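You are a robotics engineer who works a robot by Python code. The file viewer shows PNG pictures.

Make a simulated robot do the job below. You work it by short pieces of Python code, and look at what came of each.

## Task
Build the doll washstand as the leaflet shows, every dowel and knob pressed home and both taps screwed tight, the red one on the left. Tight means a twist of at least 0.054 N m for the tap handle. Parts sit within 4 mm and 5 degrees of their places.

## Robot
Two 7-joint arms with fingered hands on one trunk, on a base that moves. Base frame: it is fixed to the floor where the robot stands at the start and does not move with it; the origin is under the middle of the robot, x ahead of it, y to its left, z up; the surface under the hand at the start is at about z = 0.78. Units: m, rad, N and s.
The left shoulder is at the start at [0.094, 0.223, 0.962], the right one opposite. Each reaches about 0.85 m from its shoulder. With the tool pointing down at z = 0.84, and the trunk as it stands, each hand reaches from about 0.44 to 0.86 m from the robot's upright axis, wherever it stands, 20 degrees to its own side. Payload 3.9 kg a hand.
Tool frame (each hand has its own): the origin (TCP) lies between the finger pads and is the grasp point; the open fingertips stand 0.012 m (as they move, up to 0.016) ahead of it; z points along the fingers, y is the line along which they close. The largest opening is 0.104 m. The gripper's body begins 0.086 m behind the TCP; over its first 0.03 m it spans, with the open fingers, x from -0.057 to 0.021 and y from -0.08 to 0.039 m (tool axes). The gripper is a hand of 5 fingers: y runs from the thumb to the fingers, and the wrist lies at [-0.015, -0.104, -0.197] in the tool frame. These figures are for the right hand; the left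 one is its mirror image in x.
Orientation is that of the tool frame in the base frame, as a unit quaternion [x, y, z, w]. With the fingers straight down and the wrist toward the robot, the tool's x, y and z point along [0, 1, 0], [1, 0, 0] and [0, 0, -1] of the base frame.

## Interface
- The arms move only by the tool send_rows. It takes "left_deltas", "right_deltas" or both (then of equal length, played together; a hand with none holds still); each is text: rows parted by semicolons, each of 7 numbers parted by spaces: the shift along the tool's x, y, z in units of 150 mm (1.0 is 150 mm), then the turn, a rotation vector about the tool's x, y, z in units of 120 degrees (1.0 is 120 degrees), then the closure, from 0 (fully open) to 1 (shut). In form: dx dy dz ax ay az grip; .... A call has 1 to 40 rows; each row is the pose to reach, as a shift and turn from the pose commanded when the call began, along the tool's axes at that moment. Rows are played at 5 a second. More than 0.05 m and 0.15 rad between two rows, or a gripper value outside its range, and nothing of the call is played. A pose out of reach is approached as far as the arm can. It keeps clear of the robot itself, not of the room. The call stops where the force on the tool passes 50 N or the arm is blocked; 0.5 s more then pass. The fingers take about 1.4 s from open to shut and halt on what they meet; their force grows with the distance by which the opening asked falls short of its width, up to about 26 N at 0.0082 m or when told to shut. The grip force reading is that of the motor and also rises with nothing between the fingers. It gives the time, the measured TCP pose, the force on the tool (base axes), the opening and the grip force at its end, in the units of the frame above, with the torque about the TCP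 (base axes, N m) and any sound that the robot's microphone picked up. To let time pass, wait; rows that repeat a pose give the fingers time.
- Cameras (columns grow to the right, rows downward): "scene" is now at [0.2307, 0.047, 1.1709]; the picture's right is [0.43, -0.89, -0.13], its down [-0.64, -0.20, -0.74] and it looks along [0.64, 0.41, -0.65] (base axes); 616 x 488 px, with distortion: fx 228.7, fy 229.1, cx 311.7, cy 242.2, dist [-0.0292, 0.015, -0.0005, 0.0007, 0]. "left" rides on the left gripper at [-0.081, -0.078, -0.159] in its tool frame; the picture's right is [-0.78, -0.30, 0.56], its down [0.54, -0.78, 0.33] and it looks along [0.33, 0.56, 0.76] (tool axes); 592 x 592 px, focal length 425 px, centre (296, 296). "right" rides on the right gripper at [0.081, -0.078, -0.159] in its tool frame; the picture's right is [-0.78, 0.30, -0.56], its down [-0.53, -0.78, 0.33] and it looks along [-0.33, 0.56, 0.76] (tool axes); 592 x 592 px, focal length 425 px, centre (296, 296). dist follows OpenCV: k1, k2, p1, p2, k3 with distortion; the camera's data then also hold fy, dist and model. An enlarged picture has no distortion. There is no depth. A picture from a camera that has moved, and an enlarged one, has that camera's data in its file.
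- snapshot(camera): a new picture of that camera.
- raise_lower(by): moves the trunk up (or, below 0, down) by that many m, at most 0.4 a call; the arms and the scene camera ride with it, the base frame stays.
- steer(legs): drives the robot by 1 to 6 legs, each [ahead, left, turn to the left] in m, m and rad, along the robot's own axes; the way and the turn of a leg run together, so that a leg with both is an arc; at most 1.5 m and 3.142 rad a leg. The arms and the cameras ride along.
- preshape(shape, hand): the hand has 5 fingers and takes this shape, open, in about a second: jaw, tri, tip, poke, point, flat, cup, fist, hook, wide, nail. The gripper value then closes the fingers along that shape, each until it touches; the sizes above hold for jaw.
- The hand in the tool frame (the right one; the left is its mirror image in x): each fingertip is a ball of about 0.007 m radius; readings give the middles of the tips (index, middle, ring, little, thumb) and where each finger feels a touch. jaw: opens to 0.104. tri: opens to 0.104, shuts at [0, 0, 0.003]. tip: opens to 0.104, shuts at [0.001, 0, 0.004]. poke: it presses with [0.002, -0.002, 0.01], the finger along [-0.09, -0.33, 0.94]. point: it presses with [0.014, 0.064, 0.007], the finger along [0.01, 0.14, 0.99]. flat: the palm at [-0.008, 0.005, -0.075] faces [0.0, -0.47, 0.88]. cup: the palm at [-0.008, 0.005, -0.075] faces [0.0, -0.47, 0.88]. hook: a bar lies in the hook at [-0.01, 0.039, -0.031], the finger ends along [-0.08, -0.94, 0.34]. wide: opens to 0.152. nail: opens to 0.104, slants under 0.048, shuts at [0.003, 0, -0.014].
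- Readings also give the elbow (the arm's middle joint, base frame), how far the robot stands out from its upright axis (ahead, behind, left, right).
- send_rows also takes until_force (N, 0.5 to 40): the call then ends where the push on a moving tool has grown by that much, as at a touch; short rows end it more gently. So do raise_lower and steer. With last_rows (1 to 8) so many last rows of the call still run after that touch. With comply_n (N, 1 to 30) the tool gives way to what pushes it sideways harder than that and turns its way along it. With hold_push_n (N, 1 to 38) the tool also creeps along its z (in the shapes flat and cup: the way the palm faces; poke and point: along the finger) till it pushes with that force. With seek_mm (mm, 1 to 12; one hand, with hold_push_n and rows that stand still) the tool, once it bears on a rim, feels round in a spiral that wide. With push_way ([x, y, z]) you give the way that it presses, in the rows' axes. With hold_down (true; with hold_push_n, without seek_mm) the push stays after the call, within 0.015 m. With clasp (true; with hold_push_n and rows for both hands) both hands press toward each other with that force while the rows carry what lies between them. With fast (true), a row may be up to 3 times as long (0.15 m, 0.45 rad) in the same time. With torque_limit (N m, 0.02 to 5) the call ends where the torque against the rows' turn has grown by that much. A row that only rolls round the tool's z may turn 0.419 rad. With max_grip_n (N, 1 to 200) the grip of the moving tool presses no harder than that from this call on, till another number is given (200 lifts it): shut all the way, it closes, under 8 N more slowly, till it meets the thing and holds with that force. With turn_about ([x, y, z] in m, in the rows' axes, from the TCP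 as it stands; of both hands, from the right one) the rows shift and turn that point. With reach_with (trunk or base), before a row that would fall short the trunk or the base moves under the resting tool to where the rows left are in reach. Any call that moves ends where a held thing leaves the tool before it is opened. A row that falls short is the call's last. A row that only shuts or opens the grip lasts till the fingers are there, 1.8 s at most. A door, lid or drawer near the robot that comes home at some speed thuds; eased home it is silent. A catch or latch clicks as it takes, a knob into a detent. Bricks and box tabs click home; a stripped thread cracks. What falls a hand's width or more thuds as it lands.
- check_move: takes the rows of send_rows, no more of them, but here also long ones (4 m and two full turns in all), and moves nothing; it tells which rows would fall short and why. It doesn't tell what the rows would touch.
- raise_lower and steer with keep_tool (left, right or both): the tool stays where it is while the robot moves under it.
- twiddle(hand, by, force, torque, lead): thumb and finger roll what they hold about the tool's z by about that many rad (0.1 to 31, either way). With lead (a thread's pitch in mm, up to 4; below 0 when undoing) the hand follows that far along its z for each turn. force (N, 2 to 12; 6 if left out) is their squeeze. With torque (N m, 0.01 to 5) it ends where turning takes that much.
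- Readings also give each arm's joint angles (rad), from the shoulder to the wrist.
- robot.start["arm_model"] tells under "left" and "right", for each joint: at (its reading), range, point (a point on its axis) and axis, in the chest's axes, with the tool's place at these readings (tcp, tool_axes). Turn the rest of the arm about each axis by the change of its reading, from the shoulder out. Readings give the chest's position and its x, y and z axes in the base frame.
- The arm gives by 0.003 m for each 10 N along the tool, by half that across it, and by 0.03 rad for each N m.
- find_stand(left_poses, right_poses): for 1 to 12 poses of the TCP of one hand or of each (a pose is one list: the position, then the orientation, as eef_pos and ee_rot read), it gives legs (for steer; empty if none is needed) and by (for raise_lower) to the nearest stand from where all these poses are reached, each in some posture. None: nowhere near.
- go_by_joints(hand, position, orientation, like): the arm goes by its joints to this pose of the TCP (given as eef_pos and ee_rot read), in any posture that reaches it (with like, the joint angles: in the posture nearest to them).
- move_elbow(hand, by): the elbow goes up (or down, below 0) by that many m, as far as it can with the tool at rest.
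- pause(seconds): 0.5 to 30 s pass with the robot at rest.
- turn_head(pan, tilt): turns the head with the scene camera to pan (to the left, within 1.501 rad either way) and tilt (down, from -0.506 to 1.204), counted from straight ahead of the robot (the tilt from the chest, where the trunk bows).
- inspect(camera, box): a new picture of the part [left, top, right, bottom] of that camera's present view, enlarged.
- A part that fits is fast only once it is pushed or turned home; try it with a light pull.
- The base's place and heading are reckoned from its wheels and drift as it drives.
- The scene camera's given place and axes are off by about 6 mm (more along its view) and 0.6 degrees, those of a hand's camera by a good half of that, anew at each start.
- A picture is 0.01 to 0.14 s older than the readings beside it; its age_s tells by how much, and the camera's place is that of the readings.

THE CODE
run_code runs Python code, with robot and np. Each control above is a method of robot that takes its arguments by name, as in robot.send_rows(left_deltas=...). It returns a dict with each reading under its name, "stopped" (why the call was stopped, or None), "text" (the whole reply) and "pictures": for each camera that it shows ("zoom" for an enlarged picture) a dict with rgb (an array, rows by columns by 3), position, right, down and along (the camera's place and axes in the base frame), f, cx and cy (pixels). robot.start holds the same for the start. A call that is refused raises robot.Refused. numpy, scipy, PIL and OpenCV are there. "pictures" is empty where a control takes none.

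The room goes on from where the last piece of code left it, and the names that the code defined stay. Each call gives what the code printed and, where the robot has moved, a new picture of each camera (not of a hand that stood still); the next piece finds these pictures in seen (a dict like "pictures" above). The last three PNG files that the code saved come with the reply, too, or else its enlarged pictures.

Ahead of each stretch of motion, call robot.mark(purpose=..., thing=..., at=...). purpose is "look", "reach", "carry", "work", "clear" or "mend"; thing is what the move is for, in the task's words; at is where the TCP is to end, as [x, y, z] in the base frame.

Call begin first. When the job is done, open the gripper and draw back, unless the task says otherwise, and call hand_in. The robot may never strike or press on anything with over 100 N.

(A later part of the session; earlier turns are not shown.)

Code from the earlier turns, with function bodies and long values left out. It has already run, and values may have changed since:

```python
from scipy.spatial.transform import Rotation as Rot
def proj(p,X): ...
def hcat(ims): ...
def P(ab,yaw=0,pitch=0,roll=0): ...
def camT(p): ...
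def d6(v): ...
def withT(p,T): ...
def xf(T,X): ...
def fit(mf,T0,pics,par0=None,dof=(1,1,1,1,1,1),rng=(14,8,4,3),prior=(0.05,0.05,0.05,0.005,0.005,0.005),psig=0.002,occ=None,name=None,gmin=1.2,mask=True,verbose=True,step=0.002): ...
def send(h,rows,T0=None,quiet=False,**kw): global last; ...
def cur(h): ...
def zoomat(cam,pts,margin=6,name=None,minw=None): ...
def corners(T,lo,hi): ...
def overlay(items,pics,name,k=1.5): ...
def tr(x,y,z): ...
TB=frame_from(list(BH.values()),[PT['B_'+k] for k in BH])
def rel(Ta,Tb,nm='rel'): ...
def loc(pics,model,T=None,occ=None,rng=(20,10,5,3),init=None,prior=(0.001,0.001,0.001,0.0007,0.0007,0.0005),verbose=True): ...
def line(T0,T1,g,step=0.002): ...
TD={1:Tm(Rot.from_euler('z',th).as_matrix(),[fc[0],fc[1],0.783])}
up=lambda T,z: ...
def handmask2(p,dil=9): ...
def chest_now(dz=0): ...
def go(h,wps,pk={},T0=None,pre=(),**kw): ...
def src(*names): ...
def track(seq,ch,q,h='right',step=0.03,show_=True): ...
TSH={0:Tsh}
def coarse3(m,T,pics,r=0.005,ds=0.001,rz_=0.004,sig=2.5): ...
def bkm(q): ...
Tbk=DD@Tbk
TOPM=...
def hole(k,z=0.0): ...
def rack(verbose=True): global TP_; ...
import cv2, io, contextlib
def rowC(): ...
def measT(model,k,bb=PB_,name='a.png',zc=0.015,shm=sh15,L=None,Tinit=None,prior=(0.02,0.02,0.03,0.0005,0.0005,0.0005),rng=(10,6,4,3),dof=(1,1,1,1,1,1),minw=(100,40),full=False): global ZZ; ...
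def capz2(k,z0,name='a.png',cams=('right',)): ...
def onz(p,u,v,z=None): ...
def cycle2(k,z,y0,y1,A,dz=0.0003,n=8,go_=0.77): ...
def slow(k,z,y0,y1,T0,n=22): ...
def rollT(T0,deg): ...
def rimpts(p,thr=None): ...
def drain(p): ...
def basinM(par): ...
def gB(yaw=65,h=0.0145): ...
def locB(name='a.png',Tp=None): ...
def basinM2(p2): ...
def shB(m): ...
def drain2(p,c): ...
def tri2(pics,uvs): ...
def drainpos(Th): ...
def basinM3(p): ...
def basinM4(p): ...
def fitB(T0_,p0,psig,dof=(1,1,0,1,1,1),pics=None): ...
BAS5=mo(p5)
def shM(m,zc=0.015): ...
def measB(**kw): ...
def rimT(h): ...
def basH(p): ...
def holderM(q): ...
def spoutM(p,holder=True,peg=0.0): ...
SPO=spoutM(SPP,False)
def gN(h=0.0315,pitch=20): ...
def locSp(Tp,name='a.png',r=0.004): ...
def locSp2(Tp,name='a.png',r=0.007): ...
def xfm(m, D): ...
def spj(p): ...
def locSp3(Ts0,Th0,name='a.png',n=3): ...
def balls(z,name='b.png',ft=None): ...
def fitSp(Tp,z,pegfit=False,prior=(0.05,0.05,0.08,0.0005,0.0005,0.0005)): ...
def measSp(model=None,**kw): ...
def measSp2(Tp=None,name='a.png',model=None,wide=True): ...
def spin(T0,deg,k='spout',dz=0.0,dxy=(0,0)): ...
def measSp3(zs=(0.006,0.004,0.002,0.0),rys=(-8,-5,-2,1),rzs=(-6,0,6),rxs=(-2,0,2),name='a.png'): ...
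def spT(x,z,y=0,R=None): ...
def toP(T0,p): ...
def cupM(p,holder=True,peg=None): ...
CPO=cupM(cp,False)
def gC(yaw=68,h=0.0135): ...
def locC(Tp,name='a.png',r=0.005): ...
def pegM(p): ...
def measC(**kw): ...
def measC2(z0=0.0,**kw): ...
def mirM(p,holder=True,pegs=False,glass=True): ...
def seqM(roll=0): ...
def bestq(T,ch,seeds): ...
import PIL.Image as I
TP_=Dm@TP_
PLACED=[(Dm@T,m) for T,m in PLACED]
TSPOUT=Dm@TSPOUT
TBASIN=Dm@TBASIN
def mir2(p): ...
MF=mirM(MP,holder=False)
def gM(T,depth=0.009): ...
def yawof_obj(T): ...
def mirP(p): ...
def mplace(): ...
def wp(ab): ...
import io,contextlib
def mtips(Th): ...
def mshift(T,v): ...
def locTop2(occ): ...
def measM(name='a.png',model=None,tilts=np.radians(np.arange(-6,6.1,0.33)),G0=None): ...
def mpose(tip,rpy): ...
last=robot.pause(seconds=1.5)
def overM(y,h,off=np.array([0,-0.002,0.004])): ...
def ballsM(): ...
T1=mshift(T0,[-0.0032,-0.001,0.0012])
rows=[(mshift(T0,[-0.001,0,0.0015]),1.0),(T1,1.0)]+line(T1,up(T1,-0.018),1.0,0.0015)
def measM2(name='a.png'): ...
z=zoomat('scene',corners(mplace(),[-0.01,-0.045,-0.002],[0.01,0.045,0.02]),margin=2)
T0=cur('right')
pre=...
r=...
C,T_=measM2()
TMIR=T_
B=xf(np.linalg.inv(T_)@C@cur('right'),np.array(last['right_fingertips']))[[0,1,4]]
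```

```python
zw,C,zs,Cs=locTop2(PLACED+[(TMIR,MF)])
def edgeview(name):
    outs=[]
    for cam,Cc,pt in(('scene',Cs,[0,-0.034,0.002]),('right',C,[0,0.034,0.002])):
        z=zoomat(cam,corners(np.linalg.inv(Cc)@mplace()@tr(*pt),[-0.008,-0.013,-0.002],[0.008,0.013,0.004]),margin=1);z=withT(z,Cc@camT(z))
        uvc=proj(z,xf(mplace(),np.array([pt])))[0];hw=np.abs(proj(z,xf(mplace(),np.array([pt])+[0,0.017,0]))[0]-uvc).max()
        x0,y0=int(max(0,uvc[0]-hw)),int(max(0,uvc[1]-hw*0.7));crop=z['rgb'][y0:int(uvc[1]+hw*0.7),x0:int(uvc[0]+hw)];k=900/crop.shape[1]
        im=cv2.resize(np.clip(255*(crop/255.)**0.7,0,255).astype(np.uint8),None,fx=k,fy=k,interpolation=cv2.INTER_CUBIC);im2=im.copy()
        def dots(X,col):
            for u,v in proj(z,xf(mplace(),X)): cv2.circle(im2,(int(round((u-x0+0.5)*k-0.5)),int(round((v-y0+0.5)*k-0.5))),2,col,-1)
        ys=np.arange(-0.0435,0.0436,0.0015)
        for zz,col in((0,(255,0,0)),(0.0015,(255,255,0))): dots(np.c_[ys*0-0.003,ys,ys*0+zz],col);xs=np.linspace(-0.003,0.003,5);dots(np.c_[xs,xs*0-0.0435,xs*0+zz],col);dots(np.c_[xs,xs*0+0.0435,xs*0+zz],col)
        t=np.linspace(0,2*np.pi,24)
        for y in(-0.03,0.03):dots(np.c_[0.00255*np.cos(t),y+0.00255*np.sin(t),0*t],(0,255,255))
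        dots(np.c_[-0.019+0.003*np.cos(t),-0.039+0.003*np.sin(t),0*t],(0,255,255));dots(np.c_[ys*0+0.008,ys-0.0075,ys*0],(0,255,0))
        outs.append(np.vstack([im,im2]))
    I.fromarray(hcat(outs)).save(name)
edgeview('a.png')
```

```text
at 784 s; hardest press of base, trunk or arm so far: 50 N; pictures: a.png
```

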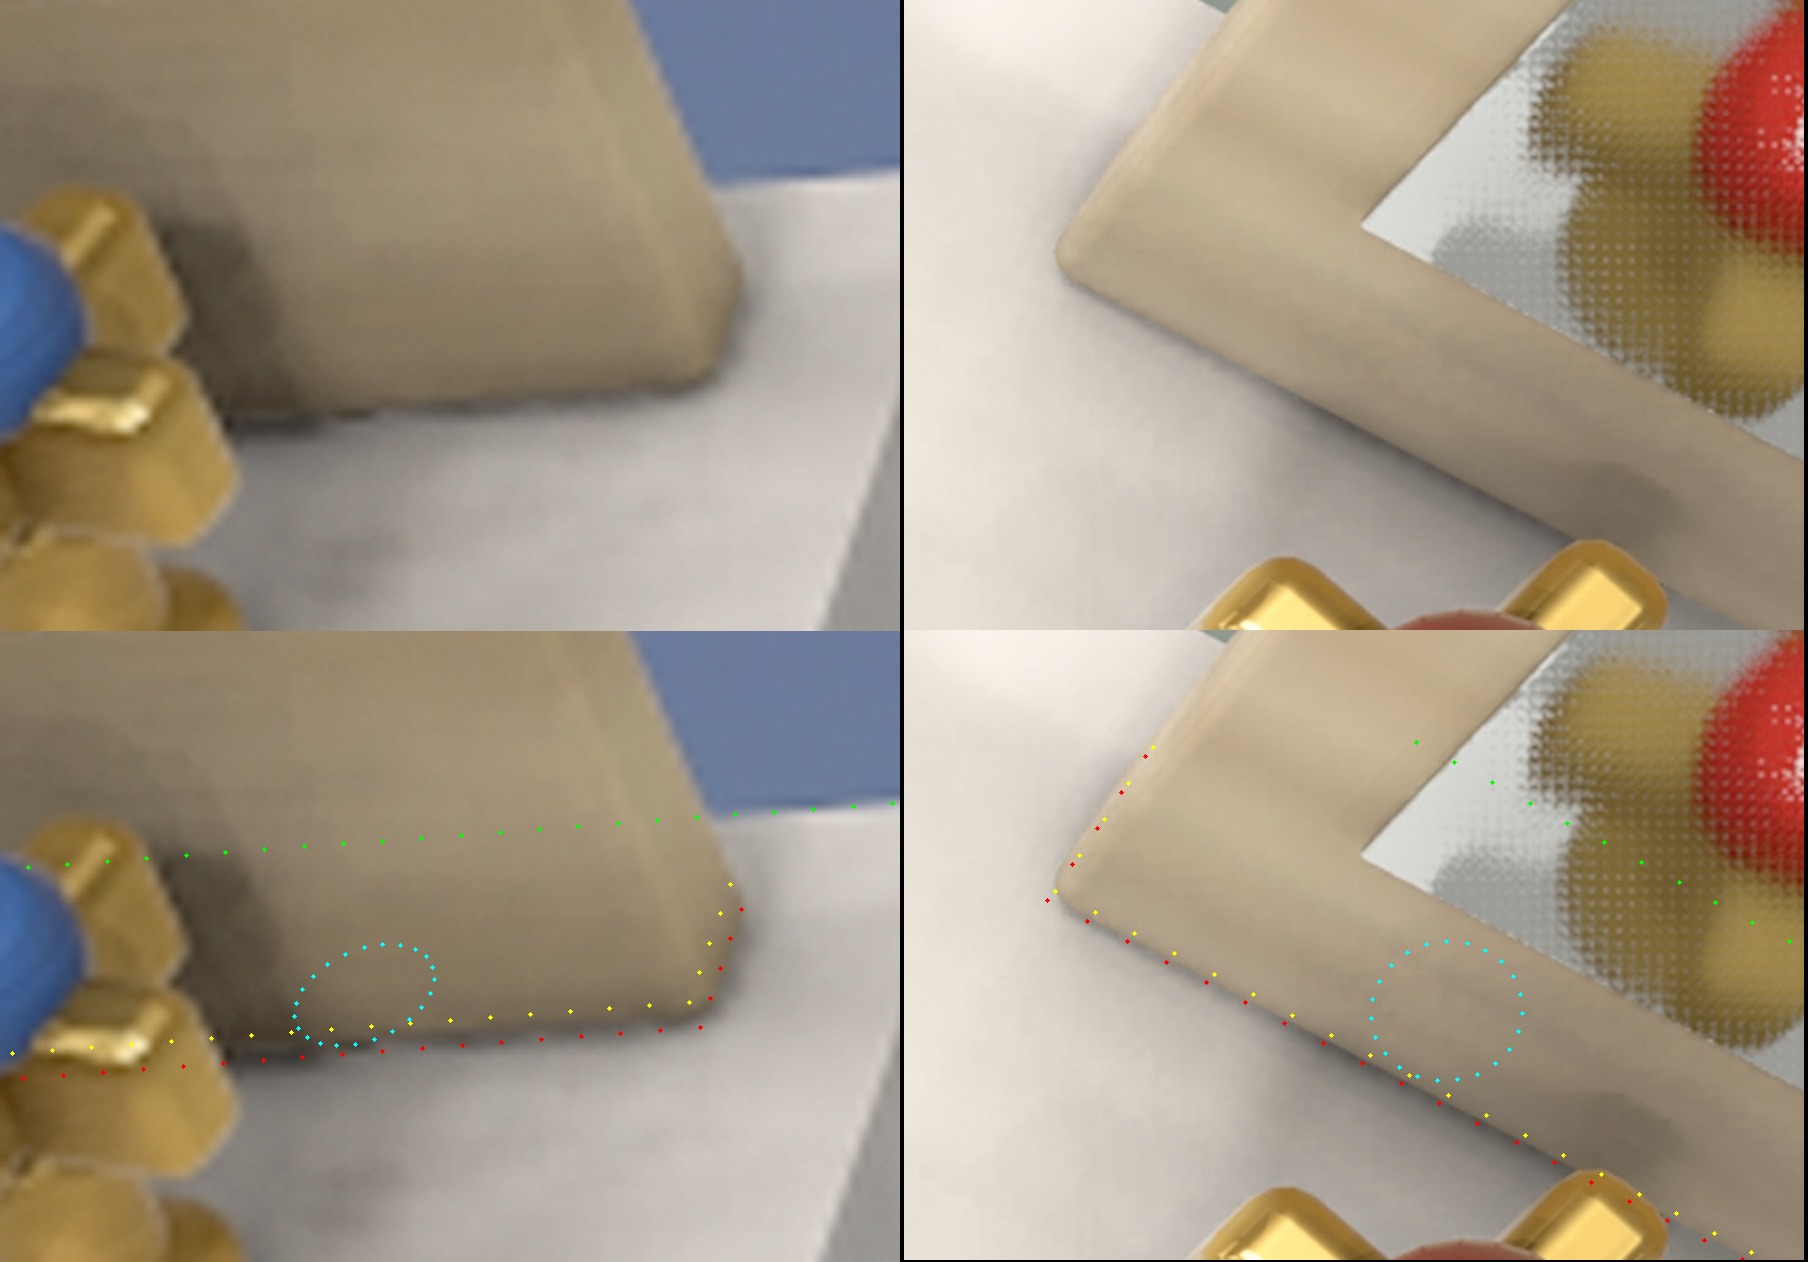

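```python
T0=cur('right');T1=mshift(T0,[-0.0007,0,-0.0035]);T2=mshift(T1,[0.0025,0,-0.018])
rows=line(T0,T1,1.0,0.0018)+line(T1,T2,1.0,0.0015)
r=send('right',rows,T0,until_force=20);print(r['right_fingertips'])
C,T_=measM2()
```

```text
t 787.5 stopped: stopped in row 15 (right hand): the force on the tool changed by as much as was asked; the commanded pose now lies on the row's line, as far along as the tool got base [-0.0973, 0.184, 0.925]
right pos [0.4019, 0.5819, 1.0371] ab [0.5334 0.4644 1.0371] q [0.623, 0.782, 0.002, 0.0] F [-0.2, -0.9, 4.5] M [-0.04, 0.04, -0.02] open 0.0001 gf 12.2 j [1.616, 0.396, -1.597, 1.297, 0.958, -1.583, 1.6]
  > right joints allow a turn about the tool's z of: [1.047, -2.269]
  > hardest press of base, trunk or arm so far: 50 N
  > stops so far: 1
  > stopped in row 15 (right hand): the force on the tool changed by as much as was asked; the commanded pose now lies on the row's line, as far along as the tool got
[[0.0078, 0.0024, 0.0043], [-0.0094, -0.0003, 0.0018], [-0.0254, -0.0037, -0.0651], [-0.0371, -0.0045, -0.0713], [-0.0006, -0.0045, 0.0016]]
base mm [0.32 0.25 0.  ] deg [0.   0.   0.04]
top on base mm [-0.12  0.2   0.  ] deg [ 0.    0.   -0.32]
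fit n [667, 760] med [0.8, 0.48] moved [11.2  8.4 -1.9  1.6  0.9 -4.9] sd [0.61 0.65 0.62 0.05 0.04 0.06] par []
both bottom edge at dowels L,R mm [[1.4, 0.8, -2.92], [1.62, 0.8, -3.66]] rpy [0.71 0.25 0.22]
scene, xy fixed bottom edge at dowels L,R mm [[0.0, -0.0, 1.96], [-0.0, 0.0, 1.69]] rpy [ 0.27  1.26 -0.  ]
at 787 s; hardest press of base, trunk or arm so far: 50 N; pictures: scene, right, a.png
```

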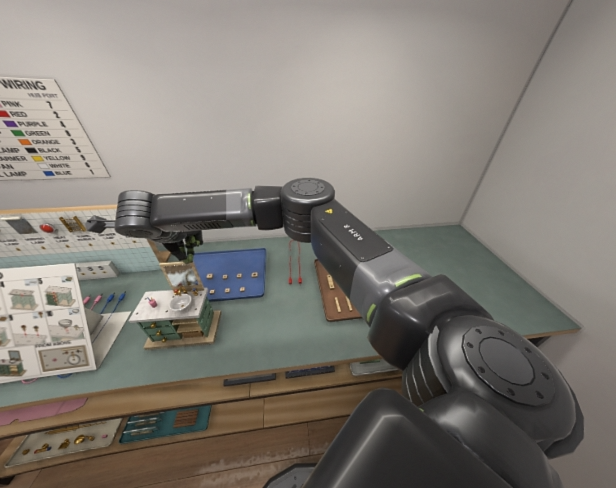

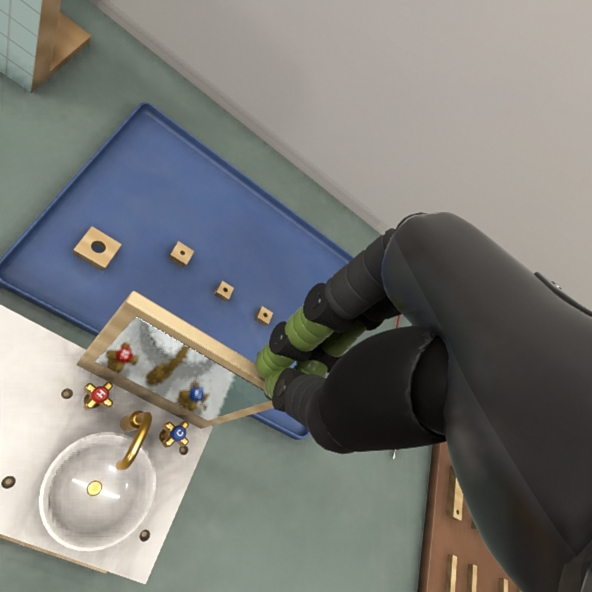

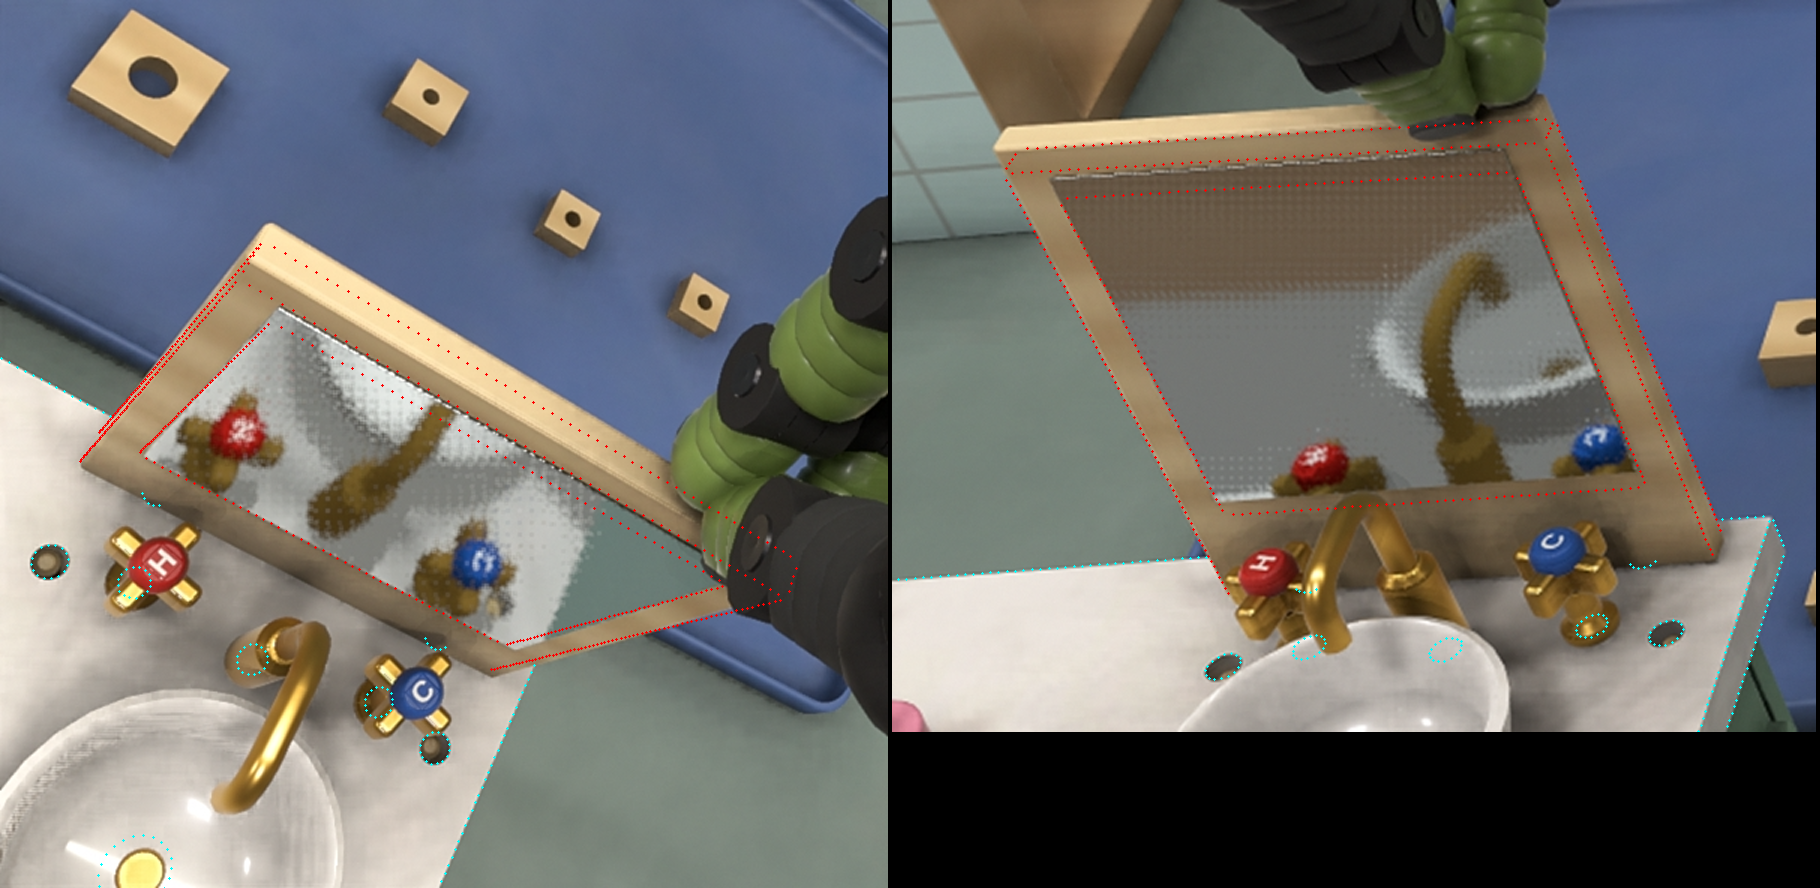

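```python
T0=cur('right');Tend=P([0.50,0.24,1.08],0)
w,q,out=track([('up',mshift(T0,[0,-0.01,0.03])),('end',Tend)],chest_now(),np.array(last['right_joint angles']))
robot.mark(purpose='clear',thing='mirror',at=[float(x) for x in Tend[:3,3]])
pre=[(mshift(T0,[-0.001,0,0]),1.0),(mshift(T0,[-0.0022,0,0.0008]),1.0),(mshift(T0,[-0.0024,0,0.004]),1.0),(mshift(T0,[-0.0024,0,0.010]),1.0)]
r=go('right',[(mshift(T0,[-0.004,-0.02,0.04]),0.9,0.02),(Tend,0.0)],T0=T0,pre=pre,pk=dict(blend=0.012),max_grip_n=200)
rack()
z=zoomat('scene',corners(TB,[-0.056,-0.1,-0.014],[0.056,0.1,0.235]));I.fromarray(z['rgb']).resize((1500,int(1500*z['rgb'].shape[0]/z['rgb'].shape[1])),I.LANCZOS).save('a.png')
```

```text
up       q [ 1.66  0.41 -1.58  1.32  0.99 -1.63  1.57] m 0.38 j6 sv 0.115 elbow [0.41 0.14 1.25] 
end      q [ 1.71  1.08 -1.54  2.08  1.04 -1.71  1.61] m 0.29 j6 sv 0.126 elbow [ 0.41 -0.08  1.25] 
elbow z 1.24 1.24 1.25 1.25 1.25 1.25 1.25 1.25 | least margin 0.29 j6
t 791.5 stopped: None base [-0.0973, 0.1839, 0.925]
right pos [0.4257, 0.3558, 1.0753] ab [0.5005 0.2394 1.0753] q [0.615, 0.788, -0.001, 0.001] F [0.0, -0.2, -0.5] M [0.01, 0.02, 0.0] open 0.0981 gf 0.1 j [1.686, 1.089, -1.534, 2.086, 1.03, -1.71, 1.609]
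  > right joints allow a turn about the tool's z of: [1.745, -4.189]
  > hardest press of base, trunk or arm so far: 50 N
  > stops so far: 1
   rows 14 err mm [ 0.4 -1.6 -4.4] mrad [-0. -3.  4.]
elbow [ 0.4086 -0.0772  1.2435]
base mm [0.28 0.33 0.  ] deg [0.   0.   0.05]
top on base mm [-0.15  0.03  0.  ] deg [ 0.    0.   -0.31]
at 792 s; hardest press of base, trunk or arm so far: 50 N; pictures: scene, right, a.png
```

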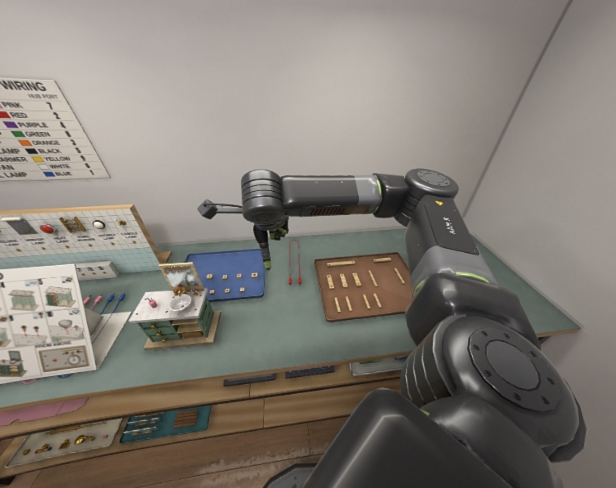

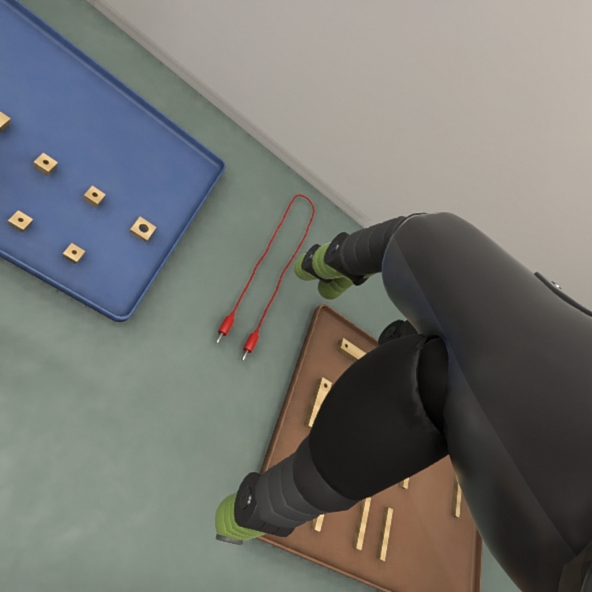

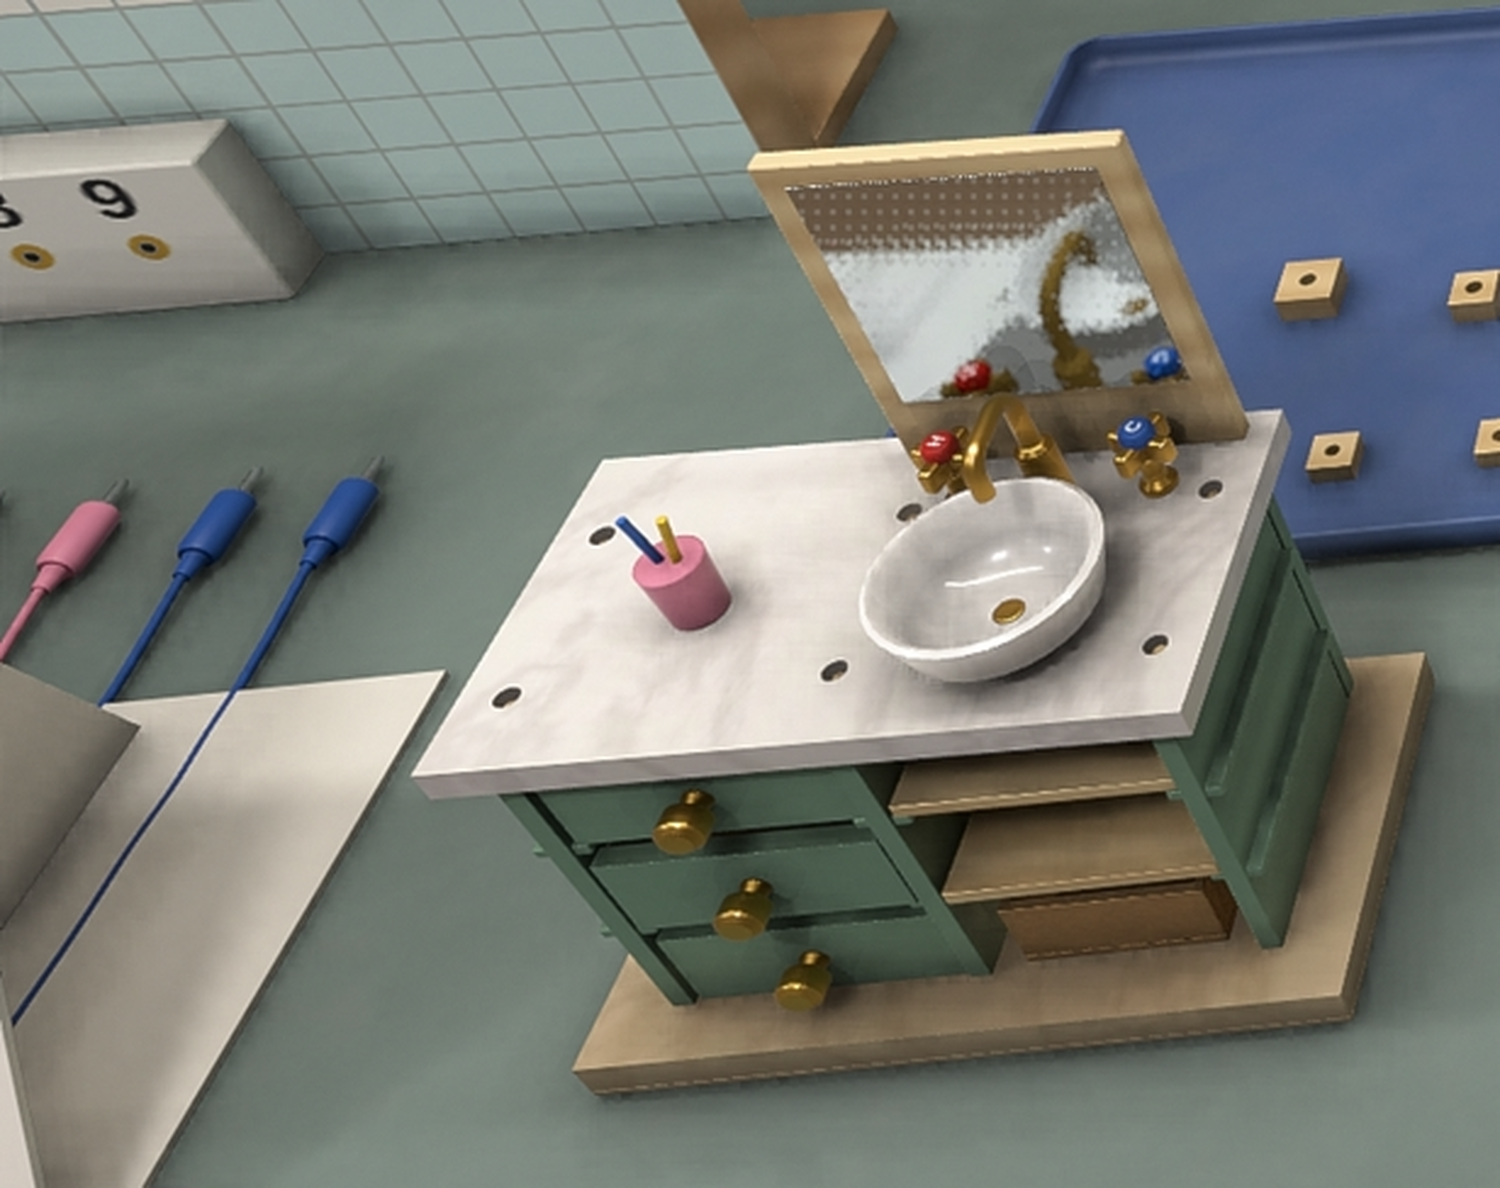

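```python
Tb_,Tt=rack()
zs=zoomat('scene',corners(TB,[-0.056,-0.1,-0.014],[0.056,0.1,0.125]),margin=2)
zt=zoomat('scene',corners(TP_,[-0.046,-0.09,0.11],[0.052,0.09,0.12]),margin=3);(zt,),Cs=loc([zt],TOPM,T=TP_,rng=(8,5,3),occ=PLACED+[(TMIR,MF)],prior=(0.002,0.002,0.003,0.002,0.002,0.0005))
def zc(T,lo,hi,m=3): z=zoomat('scene',corners(T,lo,hi),margin=m);return withT(z,Cs@camT(z))
z2=zc(mplace(),[-0.006,-0.047,-0.005],[0.006,0.047,0.112])
Tm_,_=fit(MF,mplace()@tr(0,0,0.0016),[z2],dof=(1,1,0,0,0,1),rng=(10,6,4,3),prior=(0.01,0.03,0.005,0.001,0.001,0.0003),step=0.001,occ=PLACED+[(TP_,TOPM)]);rel(mplace(),Tm_,'mirror')
outs=[]
for nm,k,(T,m),lo,hi in(('cup','cup',PLACED[4],[-0.012,-0.012,0],[0.012,0.012,0.036]),('spout','spout',PLACED[3],[-0.03,-0.01,0],[0.01,0.01,0.05]),('basin','basin',PLACED[2],[-0.032,-0.032,0],[0.032,0.032,0.025]),('red','tapL',PLACED[0],[-0.012,-0.012,0],[0.012,0.012,0.025]),('blue','tapR',PLACED[1],[-0.012,-0.012,0],[0.012,0.012,0.025])):
    D=np.linalg.inv(hole(k,0))@T;T0_=hole(k,0)@d6(np.r_[0,0,Rot.from_matrix(D[:3,:3]).as_rotvec()[2],0,0,D[2,3]])
    z=zc(T0_,lo,hi)
    T1,_=fit(m,T0_,[z],dof=(0,0,1,1,1,0),rng=(6,4,3),prior=(1,1,0.1,0.001,0.001,1),step=0.0005,occ=[p for p in PLACED if p[1] is not m or p[0] is not T],verbose=False);rel(hole(k,0),T1,nm);outs.append((T1,m))
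overlay(outs+[(Tm_,MF)],[zc(TP_,[-0.046,-0.09,0.11],[0.052,0.06,0.2],1)],'a.png',k=2.4)
print(type(TSH),type(Tbk),TD.keys())
```

```text
base mm [0.28 0.33 0.  ] deg [0.   0.   0.05]
top on base mm [-0.17  0.02  0.  ] deg [ 0.    0.   -0.32]
fit n [611] med [0.05] moved [-0.2 -3.1  0.2  0.  -0.2  0.3] sd [0.85 0.91 0.63 0.28 0.27 0.29] par []
fit n [822] med [0.52] moved [ 4.3 -0.4  0.   0.   0.   0.1] sd [0.64 0.87 0.   0.   0.   0.08] par []
mirror mm [0.   0.   1.66] deg [ 0.25 -0.02 -0.  ]
cup mm [ 0.28 -0.34 -0.22] deg [ 0.    0.   -3.73]
Traceback (most recent call last):
  File "code399", line 11, in <module>
    T1,_=fit(m,T0_,[z],dof=(0,0,1,1,1,0),rng=(6,4,3),prior=(1,1,0.1,0.001,0.001,1),step=0.0005,occ=[p for p in PLACED if p[1] is not m or p[0] is not T],verbose=False);rel(hole(k,0),T1,nm);outs.append((T1,m))
         ~~~^^^^^^^^^^^^^^^^^^^^^^^^^^^^^^^^^^^^^^^^^^^^^^^^^^^^^^^^^^^^^^^^^^^^^^^^^^^^^^^^^^^^^^^^^^^^^^^^^^^^^^^^^^^^^^^^^^^^^^^^^^^^^^^^^^^^^^^^^^^^^^^^^^^^^^^^^^^
  File "code26", line 55, in fit
    X,Tn,ns=samples(m,cl,step=step);ok=~occluded(X,cl,m.get('boxes',[])+m.get('occ',[]))
            ~~~~~~~^^^^^^^^^^^^^^^^
  File "code257", line 11, in samples
    return np.vstack(X),np.vstack(Tn),ns
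           ~~~~~~~~~^^^
ValueError: need at least one array to concatenate
at 792 s; hardest press of base, trunk or arm so far: 50 N; pictures: 3248_zoom.png, 3250_zoom.png, 3252_zoom.png
```

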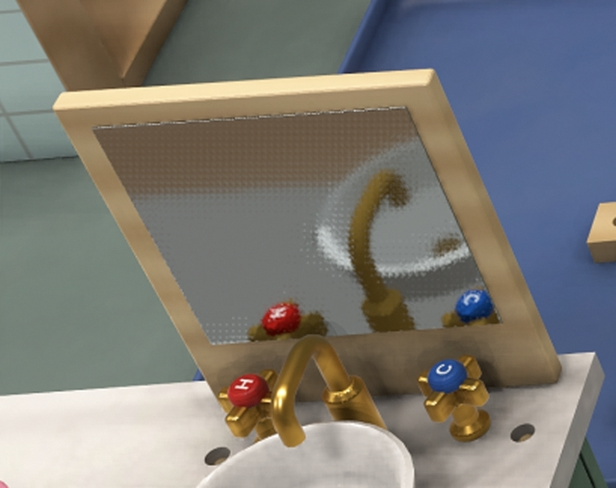

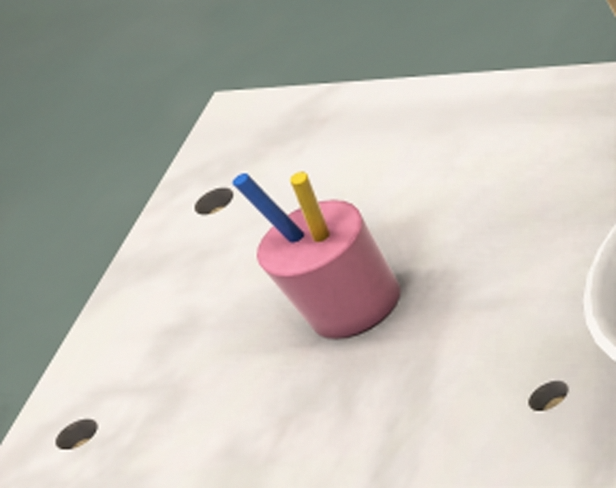

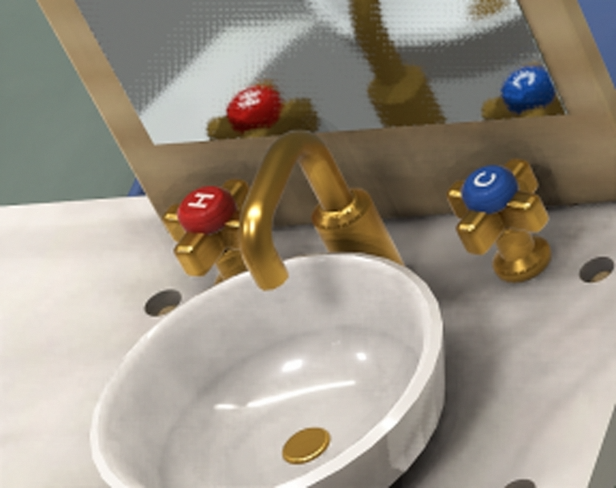

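```python
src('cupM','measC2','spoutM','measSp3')
print({k:(type(v)) for k,v in CPO.items()});print(TSH if not isinstance(TSH,dict) else TSH.keys())
z=zc(hole('cup',0),[-0.012,-0.012,0],[0.012,0.012,0.036])
for dof,pr in(((0,0,1,1,1,0),(1,1,0.1,0.001,0.001,1)),((1,1,1,1,1,0),(0.02,0.02,0.1,0.0005,0.0005,1)),((1,1,1,1,1,1),(0.02,0.02,0.1,0.0005,0.0005,0.0005))):
    T1,_=fit(CPO,hole('cup',0),[z],dof=dof,rng=(6,4,3),prior=pr,step=0.0004);rel(hole('cup',0),T1,'cup')
overlay([(T1,CPO)],[z],'a.png',k=2.4)
```

```text
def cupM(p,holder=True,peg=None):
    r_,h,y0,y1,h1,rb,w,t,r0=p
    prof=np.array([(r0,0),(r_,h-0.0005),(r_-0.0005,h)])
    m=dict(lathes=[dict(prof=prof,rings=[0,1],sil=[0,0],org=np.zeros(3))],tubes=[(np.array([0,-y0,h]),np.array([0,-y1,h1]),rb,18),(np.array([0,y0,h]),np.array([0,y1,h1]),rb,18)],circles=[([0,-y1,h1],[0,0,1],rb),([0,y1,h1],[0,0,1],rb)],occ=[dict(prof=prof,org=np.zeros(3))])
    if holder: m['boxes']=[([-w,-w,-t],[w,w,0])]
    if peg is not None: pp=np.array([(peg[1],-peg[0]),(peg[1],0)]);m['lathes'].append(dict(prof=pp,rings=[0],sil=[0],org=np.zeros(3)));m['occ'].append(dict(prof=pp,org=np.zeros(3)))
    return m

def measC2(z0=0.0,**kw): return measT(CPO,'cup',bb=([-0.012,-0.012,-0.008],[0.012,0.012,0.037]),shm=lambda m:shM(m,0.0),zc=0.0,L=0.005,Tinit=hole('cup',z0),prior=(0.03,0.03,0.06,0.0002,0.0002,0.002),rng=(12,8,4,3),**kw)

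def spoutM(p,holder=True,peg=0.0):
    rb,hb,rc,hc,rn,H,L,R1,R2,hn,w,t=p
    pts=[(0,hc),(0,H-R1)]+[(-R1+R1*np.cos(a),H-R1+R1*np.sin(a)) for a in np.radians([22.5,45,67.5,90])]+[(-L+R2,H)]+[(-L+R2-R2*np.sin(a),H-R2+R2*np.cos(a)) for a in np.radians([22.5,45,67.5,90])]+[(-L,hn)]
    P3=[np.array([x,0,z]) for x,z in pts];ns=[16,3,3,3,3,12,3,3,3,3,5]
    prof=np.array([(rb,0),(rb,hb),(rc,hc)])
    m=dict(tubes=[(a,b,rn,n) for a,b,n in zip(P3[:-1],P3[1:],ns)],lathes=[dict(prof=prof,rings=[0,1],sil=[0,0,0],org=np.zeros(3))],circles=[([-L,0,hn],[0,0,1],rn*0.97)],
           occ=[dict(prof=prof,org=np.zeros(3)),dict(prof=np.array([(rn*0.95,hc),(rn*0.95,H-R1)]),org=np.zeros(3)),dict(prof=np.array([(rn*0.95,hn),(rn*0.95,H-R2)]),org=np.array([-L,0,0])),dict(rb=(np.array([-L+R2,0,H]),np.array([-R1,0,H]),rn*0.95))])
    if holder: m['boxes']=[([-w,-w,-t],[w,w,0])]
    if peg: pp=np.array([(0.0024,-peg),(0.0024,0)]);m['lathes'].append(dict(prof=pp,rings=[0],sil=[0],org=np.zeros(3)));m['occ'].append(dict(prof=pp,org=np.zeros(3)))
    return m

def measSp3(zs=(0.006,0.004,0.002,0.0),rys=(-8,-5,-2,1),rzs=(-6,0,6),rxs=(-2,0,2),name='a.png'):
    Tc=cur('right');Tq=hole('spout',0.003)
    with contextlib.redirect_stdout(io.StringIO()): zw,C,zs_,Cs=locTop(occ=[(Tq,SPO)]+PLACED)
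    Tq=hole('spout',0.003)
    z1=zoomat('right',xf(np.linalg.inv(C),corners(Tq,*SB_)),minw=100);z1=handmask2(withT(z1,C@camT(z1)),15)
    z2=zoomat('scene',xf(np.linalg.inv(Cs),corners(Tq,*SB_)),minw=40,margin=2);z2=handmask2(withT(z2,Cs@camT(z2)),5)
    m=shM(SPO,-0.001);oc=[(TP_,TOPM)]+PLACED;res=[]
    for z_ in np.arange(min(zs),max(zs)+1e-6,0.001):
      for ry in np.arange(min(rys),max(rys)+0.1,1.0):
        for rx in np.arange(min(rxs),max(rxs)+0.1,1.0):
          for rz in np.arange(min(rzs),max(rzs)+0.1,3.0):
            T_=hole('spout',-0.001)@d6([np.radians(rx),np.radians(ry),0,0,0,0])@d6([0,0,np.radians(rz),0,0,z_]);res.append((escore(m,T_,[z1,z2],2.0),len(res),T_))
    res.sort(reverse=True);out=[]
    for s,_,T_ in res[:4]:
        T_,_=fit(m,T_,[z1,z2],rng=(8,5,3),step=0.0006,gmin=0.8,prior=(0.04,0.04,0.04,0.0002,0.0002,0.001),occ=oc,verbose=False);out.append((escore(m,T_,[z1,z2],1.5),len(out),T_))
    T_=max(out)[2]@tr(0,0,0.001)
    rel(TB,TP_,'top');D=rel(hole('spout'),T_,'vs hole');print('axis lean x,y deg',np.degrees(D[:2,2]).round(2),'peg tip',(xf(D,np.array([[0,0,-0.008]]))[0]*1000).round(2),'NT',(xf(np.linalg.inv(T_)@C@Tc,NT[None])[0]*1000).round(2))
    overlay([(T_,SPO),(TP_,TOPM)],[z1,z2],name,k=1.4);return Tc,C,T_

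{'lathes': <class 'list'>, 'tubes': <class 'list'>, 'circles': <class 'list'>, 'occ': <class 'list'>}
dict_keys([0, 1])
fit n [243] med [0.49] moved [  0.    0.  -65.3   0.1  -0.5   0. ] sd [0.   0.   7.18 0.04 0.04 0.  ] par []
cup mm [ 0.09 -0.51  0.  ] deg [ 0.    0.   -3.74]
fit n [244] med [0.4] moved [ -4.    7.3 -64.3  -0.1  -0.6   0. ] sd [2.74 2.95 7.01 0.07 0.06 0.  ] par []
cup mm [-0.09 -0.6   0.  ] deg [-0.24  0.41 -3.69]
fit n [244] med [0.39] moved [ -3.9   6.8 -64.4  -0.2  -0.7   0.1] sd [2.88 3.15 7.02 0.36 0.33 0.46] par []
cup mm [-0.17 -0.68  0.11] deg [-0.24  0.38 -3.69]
at 792 s; hardest press of base, trunk or arm so far: 50 N; pictures: a.png
```

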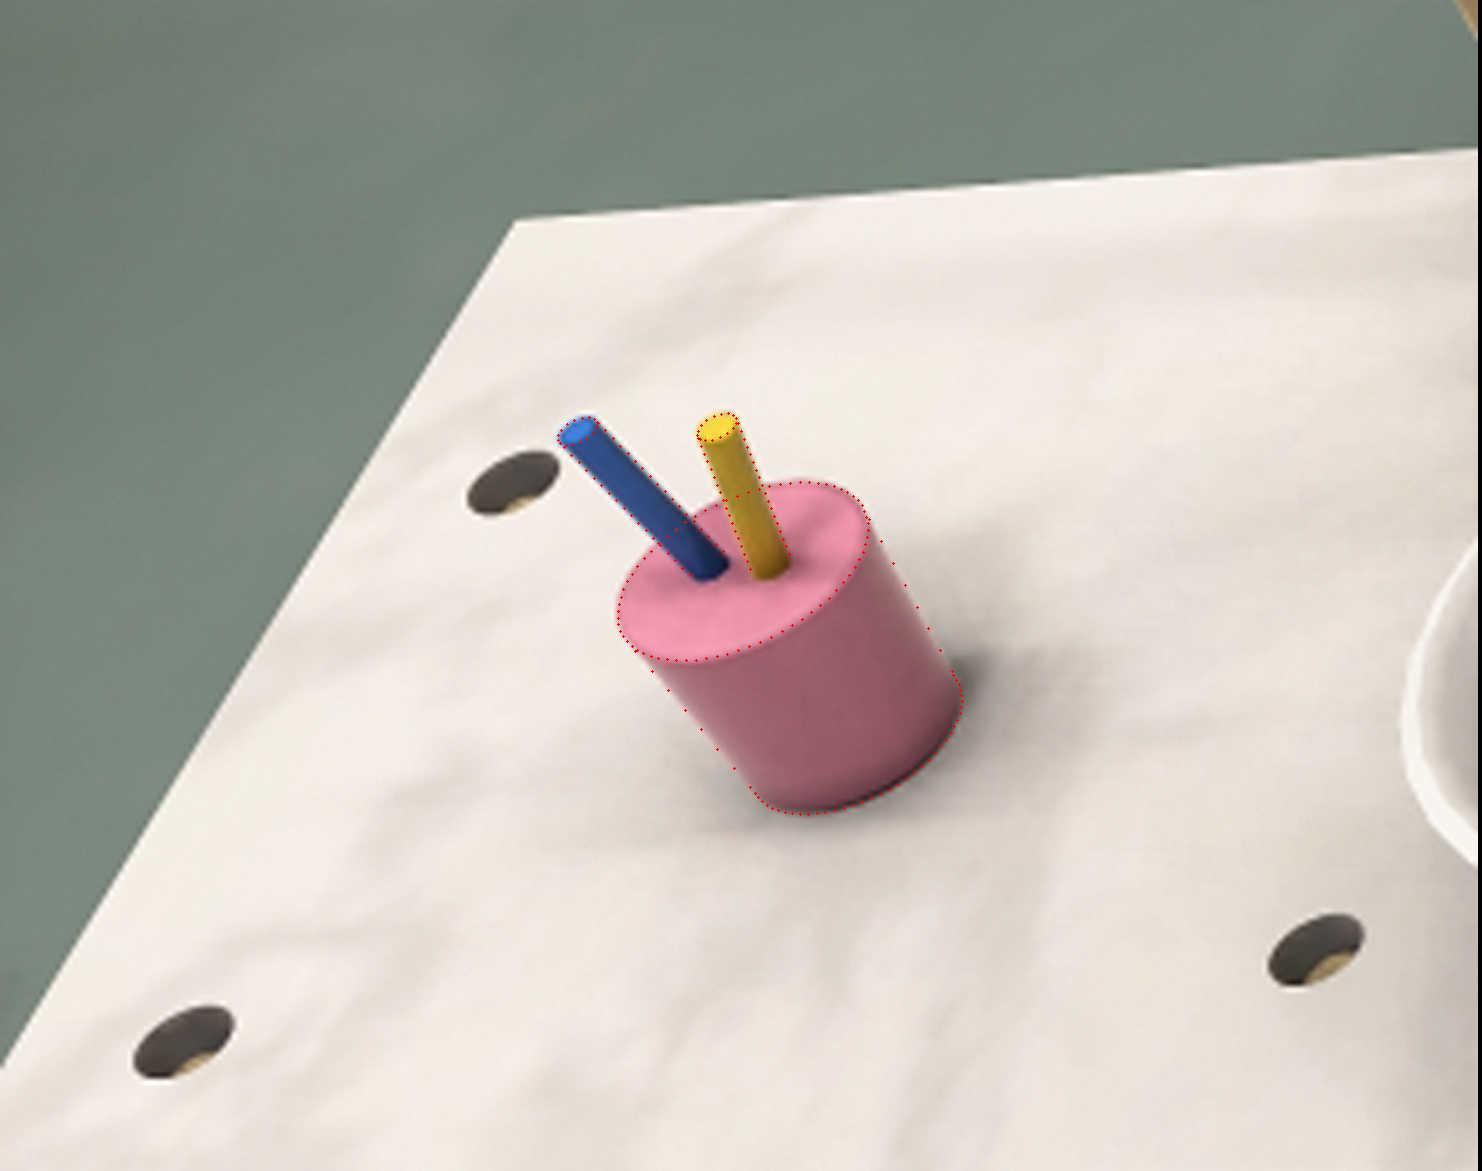

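```python
import os,glob
res=[]
for i in range(8):
    z=zc(hole('cup',0)@tr(0.001*np.cos(i),0.001*np.sin(i),0),[-0.009,-0.009,0.005],[0.009,0.009,0.036],m=1+i%3)
    T1,_=fit(CPO,hole('cup',0)@tr(0,-0.0005,0)@d6([0,0,[-0.1,0,-0.05,0.03][i%4],0,0,0]),[z],dof=(1,1,1,1,1,0),rng=(6,4,3),prior=(0.01,0.01,0.3,0.0005,0.0005,1),step=0.0004,verbose=False)
    D=np.linalg.inv(hole('cup',0))@T1
    im=z['rgb'].astype(float);R,G,Bc=im[...,0],im[...,1],im[...,2]
    mb=(Bc>170)&(Bc>R+70);my=(R>205)&(G>175)&(Bc<130)
    pts=[]
    for m_ in(mb,my):
        n,lab,st,cen=cv2.connectedComponentsWithStats(m_.astype(np.uint8));j=1+st[1:,4].argmax();pts.append(cen[j])
    h1=CPO['circles'][0][0][2];X=[xf(np.linalg.inv(hole('cup',0)),np.array(onz(z,p[0],p[1],hole('cup',h1)[2,3]))[None])[0] if True else None for p in pts] if False else None
    res.append(np.degrees(Rot.from_matrix(D[:3,:3]).as_rotvec()))
print(np.round(res,2),np.mean(res,0).round(2));print(CPO['circles'])
# spout, basin, taps
for nm,k,T,m,lo,hi in(('spout','spout',TSPOUT,SPO,[-0.03,-0.01,0],[0.01,0.01,0.05]),('basin','basin',TBASIN,BAS5,[-0.032,-0.032,0],[0.032,0.032,0.025])):
    D=np.linalg.inv(hole(k,0))@T;T0_=hole(k,0)@d6(np.r_[0,0,Rot.from_matrix(D[:3,:3]).as_rotvec()[2],0,0,0]);z=zc(T0_,lo,hi)
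    T1,_=fit(m,T0_,[z],dof=(1,1,1 if nm=='spout' else 0,1,1,0),rng=(6,4,3),prior=(0.01,0.01,0.1,0.0005,0.0005,1),step=0.0005,occ=[PLACED[2]] if nm=='spout' else [PLACED[3]]);rel(hole(k,0),T1,nm);outs.append((T1,m))
zf=zoomat('scene',corners(TB,[-0.056,-0.1,-0.014],[0.056,0.1,0.125]),margin=2)
for i in(0,1):
    D=np.linalg.inv(TB)@TSH[i];print('shelf',i,'stored',(D[:3,3]*1000).round(1))
print('basket stored',((np.linalg.inv(TB)@Tbk)[:3,3]*1000).round(1),'drawers',[((np.linalg.inv(TB)@TD[k])[:3,3]*1000).round(1).tolist() for k in TD])
overlay(outs[1:],[zc(TP_,[-0.046,-0.09,0.11],[0.052,0.0,0.17],1)],'a.png',k=2.2)
```

```text
[[-0.17  0.33 -3.7 ]
 [-0.2   0.36 -3.67]
 [-0.18  0.41 -3.69]
 [-0.19  0.36 -3.66]
 [-0.19  0.36 -3.66]
 [-0.2   0.38 -3.64]
 [-0.2   0.35 -3.79]
 [-0.18  0.36 -3.66]] [-0.19  0.36 -3.68]
[([0, np.float64(-0.004929668759002377), np.float64(0.03564967535937193)], [0, 0, 1], np.float64(0.0012242518336873164)), ([0, np.float64(0.004929668759002377), np.float64(0.03564967535937193)], [0, 0, 1], np.float64(0.0012242518336873164))]
fit n [216] med [0.34] moved [-9.4  1.1 10.2  0.1 -0.3  0. ] sd [2.39 2.71 2.76 0.1  0.08 0.  ] par []
spout mm [ 0.08 -0.33  0.  ] deg [-0.54  0.07  2.37]
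fit n [154] med [0.25] moved [0.8 5.7 0.  0.5 0.1 0. ] sd [2.19 2.17 0.   0.06 0.05 0.  ] par []
basin mm [0.54 0.07 0.  ] deg [ 0.05  0.32 -0.21]
shelf 0 stored [-41.6 -39.7  43.2]
shelf 1 stored [-39.8 -39.4  81.5]
basket stored [-35.9 -37.7  -0. ] drawers [[278.0, 63.8, -11.1], [316.5, -133.0, -6.2], [269.9, -190.0, -9.6]]
at 792 s; hardest press of base, trunk or arm so far: 50 N; pictures: a.png
```

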